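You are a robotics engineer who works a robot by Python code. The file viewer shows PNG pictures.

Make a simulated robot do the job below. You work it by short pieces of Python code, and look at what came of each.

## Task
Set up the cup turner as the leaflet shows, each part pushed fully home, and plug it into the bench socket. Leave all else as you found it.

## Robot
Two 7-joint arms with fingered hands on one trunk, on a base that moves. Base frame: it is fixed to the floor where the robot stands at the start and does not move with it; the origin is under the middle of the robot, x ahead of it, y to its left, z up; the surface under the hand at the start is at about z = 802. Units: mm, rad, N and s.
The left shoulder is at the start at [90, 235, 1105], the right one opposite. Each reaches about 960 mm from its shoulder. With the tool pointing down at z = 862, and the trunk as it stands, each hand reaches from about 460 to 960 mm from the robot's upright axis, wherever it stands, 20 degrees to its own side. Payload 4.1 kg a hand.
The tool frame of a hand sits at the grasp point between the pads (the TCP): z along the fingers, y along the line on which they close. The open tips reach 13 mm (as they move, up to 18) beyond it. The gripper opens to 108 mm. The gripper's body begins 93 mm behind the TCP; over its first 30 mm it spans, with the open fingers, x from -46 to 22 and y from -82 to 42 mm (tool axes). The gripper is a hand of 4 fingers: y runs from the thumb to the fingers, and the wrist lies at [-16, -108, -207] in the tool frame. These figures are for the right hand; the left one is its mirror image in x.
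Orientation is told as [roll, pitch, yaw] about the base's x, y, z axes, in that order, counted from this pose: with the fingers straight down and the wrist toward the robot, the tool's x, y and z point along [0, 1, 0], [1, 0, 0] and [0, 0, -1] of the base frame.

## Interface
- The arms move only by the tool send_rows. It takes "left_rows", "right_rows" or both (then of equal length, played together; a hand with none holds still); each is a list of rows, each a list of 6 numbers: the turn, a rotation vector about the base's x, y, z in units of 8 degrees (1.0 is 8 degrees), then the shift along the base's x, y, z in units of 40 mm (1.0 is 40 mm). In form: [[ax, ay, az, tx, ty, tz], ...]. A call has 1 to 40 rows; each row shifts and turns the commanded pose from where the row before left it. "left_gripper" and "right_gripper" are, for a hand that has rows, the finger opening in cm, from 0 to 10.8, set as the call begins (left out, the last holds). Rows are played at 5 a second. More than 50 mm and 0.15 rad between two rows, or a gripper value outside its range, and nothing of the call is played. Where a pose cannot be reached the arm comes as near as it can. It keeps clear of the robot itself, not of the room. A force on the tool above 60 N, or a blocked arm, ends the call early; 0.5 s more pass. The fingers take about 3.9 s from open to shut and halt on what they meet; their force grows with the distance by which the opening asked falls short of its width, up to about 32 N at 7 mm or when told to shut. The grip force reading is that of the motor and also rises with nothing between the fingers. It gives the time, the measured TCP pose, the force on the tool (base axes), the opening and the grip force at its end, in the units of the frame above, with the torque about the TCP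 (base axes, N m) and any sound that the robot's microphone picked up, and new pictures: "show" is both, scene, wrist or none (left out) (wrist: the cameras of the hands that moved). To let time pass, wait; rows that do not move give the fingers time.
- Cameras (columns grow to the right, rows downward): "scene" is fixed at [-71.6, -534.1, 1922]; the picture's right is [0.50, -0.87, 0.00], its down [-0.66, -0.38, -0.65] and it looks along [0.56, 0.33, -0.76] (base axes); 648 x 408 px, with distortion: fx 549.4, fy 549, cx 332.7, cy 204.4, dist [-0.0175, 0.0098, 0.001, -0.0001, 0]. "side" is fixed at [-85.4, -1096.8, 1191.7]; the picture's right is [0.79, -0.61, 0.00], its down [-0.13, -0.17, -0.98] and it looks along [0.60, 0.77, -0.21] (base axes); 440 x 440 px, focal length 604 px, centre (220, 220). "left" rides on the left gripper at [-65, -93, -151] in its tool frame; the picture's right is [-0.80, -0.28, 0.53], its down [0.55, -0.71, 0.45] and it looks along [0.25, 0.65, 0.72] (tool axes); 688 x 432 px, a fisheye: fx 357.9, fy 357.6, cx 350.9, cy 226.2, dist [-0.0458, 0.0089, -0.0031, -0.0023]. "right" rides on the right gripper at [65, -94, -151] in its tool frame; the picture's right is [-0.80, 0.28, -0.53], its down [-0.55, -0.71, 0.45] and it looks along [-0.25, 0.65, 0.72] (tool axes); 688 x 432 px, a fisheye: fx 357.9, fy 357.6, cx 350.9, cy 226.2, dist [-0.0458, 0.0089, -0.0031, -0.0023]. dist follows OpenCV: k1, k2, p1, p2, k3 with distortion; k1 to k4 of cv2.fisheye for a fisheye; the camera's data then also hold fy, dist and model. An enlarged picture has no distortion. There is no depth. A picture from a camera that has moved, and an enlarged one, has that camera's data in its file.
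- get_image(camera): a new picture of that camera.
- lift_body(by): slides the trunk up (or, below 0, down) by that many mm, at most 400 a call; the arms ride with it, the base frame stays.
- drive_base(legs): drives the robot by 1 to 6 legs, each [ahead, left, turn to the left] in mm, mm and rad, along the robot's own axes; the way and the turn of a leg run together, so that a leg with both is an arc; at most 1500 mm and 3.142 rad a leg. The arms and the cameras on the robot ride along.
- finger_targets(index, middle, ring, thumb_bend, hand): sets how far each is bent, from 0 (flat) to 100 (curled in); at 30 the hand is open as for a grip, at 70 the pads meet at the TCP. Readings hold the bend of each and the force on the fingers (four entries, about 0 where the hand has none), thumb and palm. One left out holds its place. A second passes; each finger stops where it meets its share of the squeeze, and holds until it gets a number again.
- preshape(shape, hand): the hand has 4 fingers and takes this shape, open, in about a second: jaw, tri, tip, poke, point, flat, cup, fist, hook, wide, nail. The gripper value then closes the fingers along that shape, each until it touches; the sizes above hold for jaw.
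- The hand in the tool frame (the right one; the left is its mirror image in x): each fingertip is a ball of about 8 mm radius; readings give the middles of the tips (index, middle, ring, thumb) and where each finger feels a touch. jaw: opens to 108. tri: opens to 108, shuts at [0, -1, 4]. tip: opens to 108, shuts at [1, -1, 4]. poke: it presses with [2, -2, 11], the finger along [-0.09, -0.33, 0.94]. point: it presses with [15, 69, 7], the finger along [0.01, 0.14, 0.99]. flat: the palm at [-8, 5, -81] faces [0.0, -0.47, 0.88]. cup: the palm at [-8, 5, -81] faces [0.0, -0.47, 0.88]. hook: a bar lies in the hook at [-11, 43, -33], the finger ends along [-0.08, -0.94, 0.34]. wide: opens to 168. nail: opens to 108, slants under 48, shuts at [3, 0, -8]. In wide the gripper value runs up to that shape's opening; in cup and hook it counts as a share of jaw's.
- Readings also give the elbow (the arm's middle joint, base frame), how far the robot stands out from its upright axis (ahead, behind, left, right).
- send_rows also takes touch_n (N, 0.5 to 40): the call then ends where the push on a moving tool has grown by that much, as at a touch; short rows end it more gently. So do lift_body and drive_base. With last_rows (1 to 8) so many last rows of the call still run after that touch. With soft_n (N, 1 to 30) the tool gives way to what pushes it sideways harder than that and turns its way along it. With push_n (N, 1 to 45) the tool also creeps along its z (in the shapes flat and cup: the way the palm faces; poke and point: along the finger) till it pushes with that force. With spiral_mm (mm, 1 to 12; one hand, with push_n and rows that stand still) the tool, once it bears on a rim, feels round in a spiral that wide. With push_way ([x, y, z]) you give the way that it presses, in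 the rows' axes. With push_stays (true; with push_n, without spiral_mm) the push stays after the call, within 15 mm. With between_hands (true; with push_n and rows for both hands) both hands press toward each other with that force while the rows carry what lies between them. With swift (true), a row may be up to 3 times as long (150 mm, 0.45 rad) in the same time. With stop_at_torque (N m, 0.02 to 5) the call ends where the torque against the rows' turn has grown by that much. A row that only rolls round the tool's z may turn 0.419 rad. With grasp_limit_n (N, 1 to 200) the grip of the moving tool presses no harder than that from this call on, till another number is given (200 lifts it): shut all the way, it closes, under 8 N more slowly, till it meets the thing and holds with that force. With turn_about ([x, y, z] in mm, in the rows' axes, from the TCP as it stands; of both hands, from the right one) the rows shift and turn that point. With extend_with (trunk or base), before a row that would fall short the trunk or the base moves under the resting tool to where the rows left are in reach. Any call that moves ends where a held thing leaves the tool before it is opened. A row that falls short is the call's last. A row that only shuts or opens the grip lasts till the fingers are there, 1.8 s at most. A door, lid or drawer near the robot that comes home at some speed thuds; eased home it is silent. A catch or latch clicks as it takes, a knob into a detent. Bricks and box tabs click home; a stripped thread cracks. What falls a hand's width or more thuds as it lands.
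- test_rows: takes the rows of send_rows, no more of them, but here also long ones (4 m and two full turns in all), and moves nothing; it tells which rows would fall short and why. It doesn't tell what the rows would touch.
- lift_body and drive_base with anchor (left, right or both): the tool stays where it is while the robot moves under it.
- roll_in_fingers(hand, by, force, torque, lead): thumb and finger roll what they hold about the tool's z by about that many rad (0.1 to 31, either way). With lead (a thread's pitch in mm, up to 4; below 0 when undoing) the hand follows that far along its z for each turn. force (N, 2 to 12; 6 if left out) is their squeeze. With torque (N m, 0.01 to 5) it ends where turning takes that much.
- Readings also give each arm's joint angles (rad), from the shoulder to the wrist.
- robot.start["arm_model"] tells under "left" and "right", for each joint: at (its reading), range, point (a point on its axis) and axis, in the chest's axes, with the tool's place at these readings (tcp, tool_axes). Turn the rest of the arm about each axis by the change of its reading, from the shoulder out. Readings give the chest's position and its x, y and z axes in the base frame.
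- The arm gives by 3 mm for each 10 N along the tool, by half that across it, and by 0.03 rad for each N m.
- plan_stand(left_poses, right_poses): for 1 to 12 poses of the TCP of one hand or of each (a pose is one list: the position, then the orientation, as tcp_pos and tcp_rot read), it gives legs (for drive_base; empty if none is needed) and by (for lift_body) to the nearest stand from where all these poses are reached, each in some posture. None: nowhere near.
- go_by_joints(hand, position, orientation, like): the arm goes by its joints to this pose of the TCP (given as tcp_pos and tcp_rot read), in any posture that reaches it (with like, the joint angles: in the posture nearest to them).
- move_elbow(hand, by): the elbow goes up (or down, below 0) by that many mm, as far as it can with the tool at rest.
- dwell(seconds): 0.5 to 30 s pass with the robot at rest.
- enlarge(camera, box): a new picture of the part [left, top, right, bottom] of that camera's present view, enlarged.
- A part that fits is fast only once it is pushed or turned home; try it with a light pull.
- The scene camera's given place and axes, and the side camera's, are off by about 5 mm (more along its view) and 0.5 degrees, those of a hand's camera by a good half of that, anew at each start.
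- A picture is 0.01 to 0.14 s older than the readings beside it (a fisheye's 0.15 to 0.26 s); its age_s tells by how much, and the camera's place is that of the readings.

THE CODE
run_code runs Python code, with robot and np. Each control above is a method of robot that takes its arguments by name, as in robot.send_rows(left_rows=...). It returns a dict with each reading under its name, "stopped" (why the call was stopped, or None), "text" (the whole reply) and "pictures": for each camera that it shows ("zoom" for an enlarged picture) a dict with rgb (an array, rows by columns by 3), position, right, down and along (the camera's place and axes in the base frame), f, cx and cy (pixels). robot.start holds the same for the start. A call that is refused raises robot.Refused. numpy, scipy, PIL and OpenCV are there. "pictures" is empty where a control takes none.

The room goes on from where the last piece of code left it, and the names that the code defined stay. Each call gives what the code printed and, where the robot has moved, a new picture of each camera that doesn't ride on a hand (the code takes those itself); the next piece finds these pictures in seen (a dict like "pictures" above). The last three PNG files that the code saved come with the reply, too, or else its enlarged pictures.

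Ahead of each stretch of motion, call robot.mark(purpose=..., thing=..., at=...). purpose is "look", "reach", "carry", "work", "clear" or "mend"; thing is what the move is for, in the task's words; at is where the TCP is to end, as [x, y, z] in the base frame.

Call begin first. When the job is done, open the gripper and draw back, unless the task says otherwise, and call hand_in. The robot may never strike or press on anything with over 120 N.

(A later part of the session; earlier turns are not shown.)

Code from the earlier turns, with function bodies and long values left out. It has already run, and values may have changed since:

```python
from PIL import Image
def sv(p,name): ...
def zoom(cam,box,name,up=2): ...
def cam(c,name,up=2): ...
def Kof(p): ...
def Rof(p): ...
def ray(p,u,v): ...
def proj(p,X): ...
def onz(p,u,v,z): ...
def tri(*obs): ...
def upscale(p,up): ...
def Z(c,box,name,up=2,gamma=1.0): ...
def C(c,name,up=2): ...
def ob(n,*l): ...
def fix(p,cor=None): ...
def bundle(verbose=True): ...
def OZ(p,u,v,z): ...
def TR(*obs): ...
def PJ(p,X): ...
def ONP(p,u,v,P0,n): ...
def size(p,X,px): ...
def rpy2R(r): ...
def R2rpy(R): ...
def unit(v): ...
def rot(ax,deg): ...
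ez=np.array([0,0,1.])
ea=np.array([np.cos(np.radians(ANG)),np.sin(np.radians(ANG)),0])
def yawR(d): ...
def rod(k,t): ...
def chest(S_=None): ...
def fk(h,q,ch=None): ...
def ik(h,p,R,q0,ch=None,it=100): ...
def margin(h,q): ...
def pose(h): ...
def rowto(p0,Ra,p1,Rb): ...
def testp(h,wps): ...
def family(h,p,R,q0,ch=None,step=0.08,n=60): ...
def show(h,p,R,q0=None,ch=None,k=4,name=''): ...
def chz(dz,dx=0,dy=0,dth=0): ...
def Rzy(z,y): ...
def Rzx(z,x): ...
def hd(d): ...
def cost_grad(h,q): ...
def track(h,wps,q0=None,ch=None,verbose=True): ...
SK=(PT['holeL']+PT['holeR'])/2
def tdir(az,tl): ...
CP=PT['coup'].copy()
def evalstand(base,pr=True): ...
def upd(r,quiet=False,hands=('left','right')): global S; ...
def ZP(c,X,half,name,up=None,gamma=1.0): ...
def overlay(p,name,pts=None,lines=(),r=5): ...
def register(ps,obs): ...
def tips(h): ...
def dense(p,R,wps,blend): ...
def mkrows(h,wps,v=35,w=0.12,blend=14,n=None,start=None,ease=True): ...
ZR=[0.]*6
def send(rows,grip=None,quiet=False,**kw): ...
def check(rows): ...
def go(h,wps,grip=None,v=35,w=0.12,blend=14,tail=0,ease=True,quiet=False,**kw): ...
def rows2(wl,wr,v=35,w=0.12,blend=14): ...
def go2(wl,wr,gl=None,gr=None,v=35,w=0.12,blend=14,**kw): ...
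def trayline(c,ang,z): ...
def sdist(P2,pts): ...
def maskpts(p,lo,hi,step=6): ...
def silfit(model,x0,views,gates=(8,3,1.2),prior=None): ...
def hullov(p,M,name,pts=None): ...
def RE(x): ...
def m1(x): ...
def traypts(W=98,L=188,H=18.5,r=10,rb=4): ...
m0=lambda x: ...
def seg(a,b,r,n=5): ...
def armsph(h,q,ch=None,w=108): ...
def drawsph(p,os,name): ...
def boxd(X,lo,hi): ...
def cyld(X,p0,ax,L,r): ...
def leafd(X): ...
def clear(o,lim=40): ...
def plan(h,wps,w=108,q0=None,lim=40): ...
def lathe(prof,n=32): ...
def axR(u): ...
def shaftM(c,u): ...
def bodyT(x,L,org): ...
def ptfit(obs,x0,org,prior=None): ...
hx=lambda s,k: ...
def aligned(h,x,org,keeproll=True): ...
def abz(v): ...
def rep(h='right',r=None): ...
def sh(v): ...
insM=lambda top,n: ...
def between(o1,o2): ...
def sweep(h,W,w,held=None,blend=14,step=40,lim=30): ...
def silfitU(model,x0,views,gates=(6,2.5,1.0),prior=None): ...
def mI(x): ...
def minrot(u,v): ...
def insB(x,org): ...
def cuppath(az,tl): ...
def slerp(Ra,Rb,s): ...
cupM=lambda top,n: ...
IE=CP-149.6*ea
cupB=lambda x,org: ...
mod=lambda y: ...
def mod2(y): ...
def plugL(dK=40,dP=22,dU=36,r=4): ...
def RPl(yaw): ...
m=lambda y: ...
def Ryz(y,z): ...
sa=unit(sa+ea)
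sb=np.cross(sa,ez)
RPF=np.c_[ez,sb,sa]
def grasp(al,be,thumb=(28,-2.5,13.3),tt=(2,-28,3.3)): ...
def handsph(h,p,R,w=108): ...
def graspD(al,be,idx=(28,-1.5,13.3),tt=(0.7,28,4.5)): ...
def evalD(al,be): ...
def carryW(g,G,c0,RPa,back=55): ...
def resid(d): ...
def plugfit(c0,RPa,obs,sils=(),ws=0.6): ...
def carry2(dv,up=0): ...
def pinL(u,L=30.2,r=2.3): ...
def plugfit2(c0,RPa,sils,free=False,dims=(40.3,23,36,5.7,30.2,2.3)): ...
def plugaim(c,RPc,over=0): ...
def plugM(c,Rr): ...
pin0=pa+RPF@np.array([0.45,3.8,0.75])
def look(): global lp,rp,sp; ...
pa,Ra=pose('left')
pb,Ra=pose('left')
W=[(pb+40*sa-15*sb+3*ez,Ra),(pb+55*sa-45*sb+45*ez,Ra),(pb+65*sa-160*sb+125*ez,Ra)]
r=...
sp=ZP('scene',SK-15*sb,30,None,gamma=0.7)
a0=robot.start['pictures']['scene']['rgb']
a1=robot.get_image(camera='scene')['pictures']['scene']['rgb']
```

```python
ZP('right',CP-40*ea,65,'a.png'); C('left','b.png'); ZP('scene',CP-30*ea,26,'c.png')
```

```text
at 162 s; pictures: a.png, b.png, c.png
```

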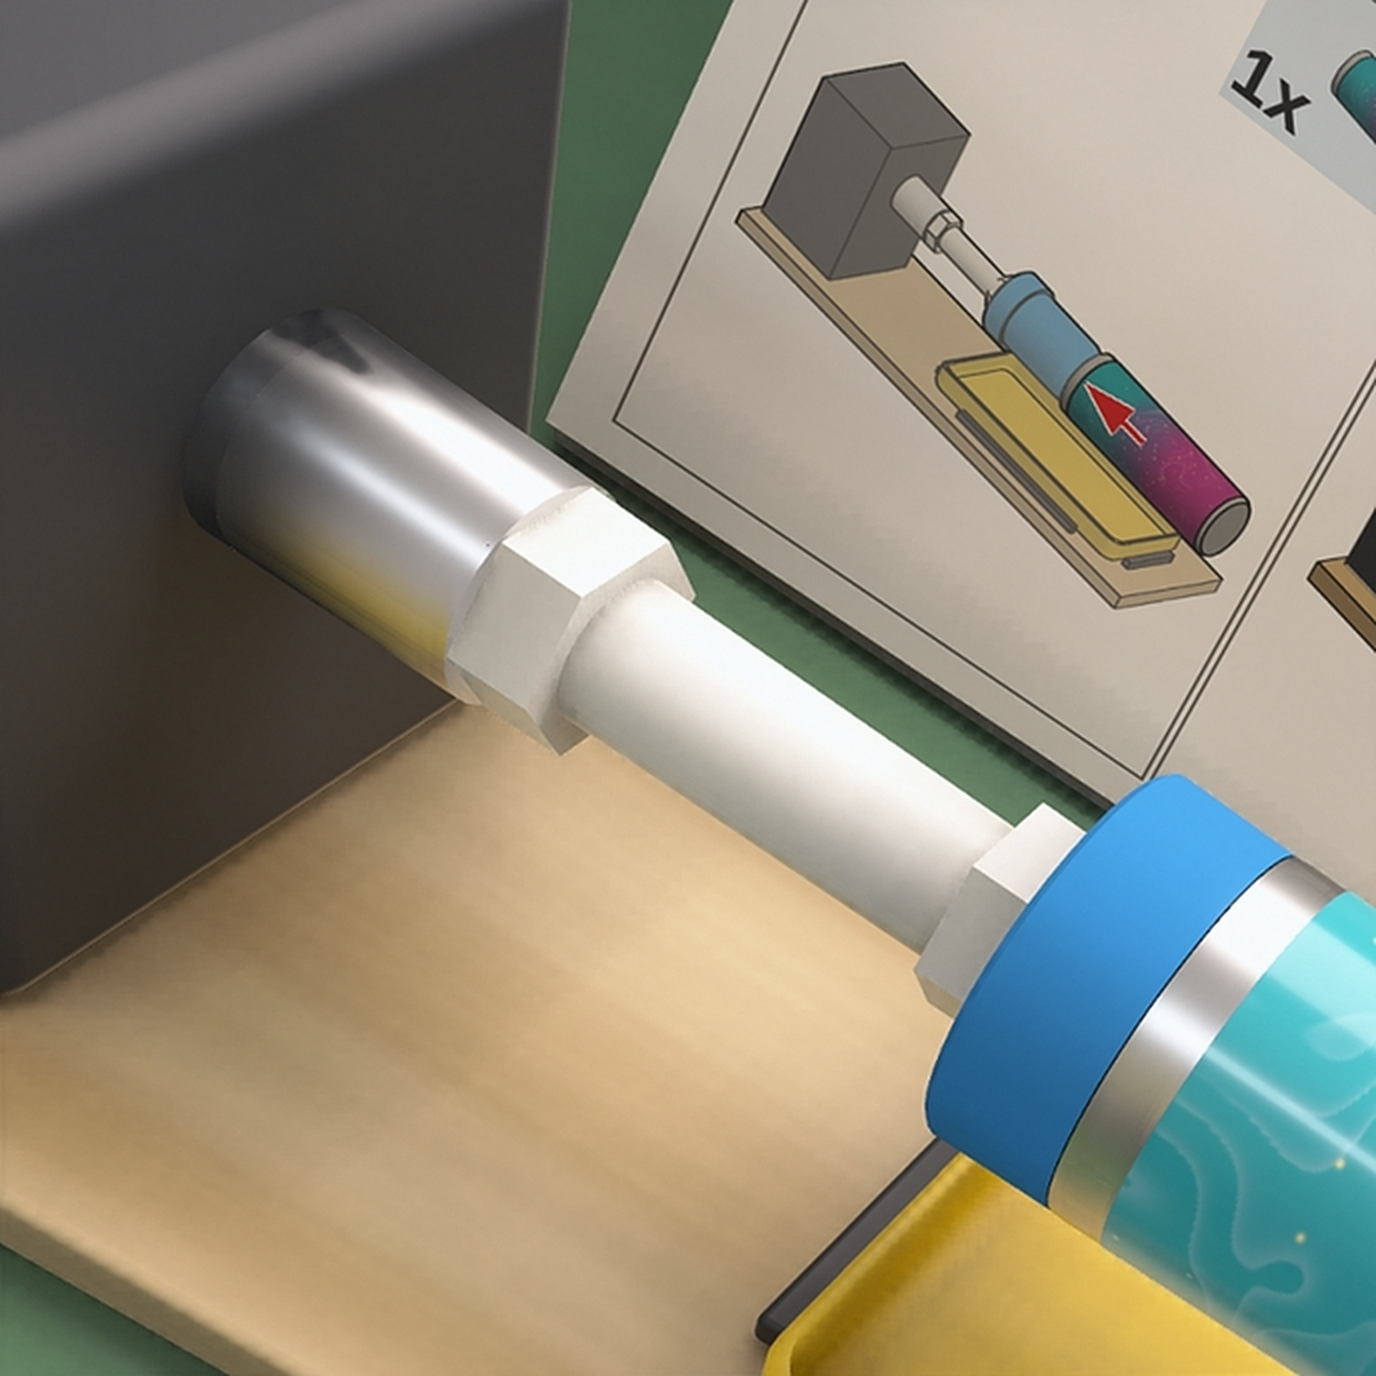

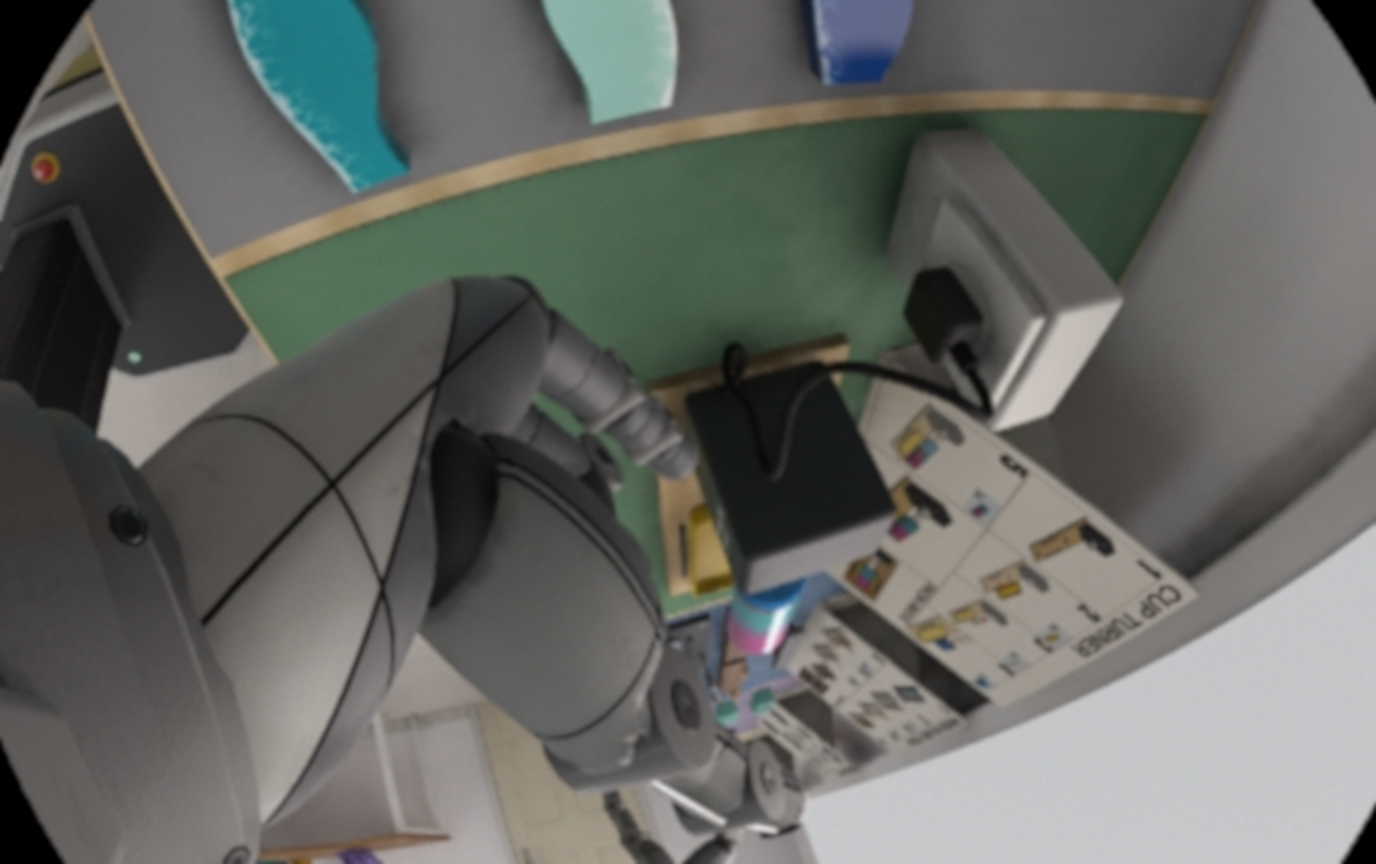

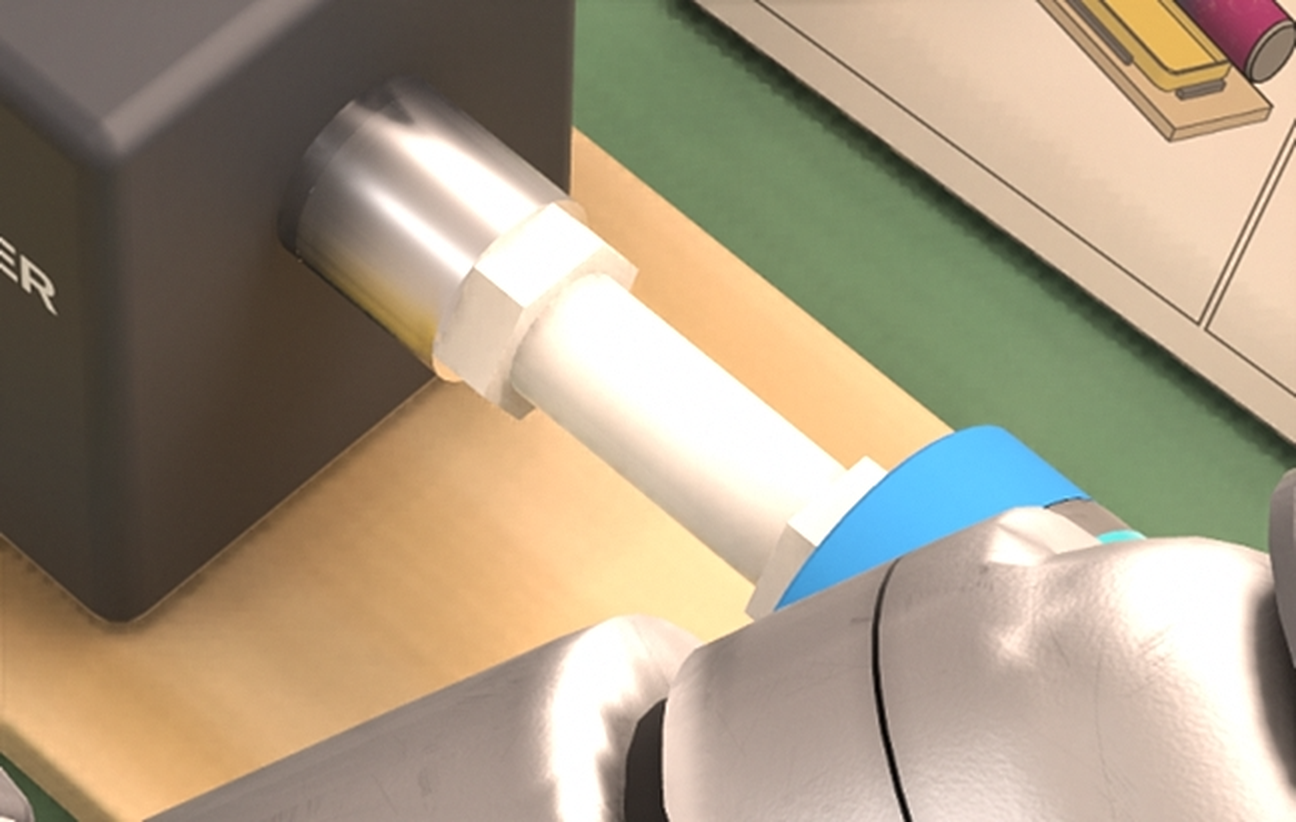

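Request:
hand_in()

```text
Handed in.
```

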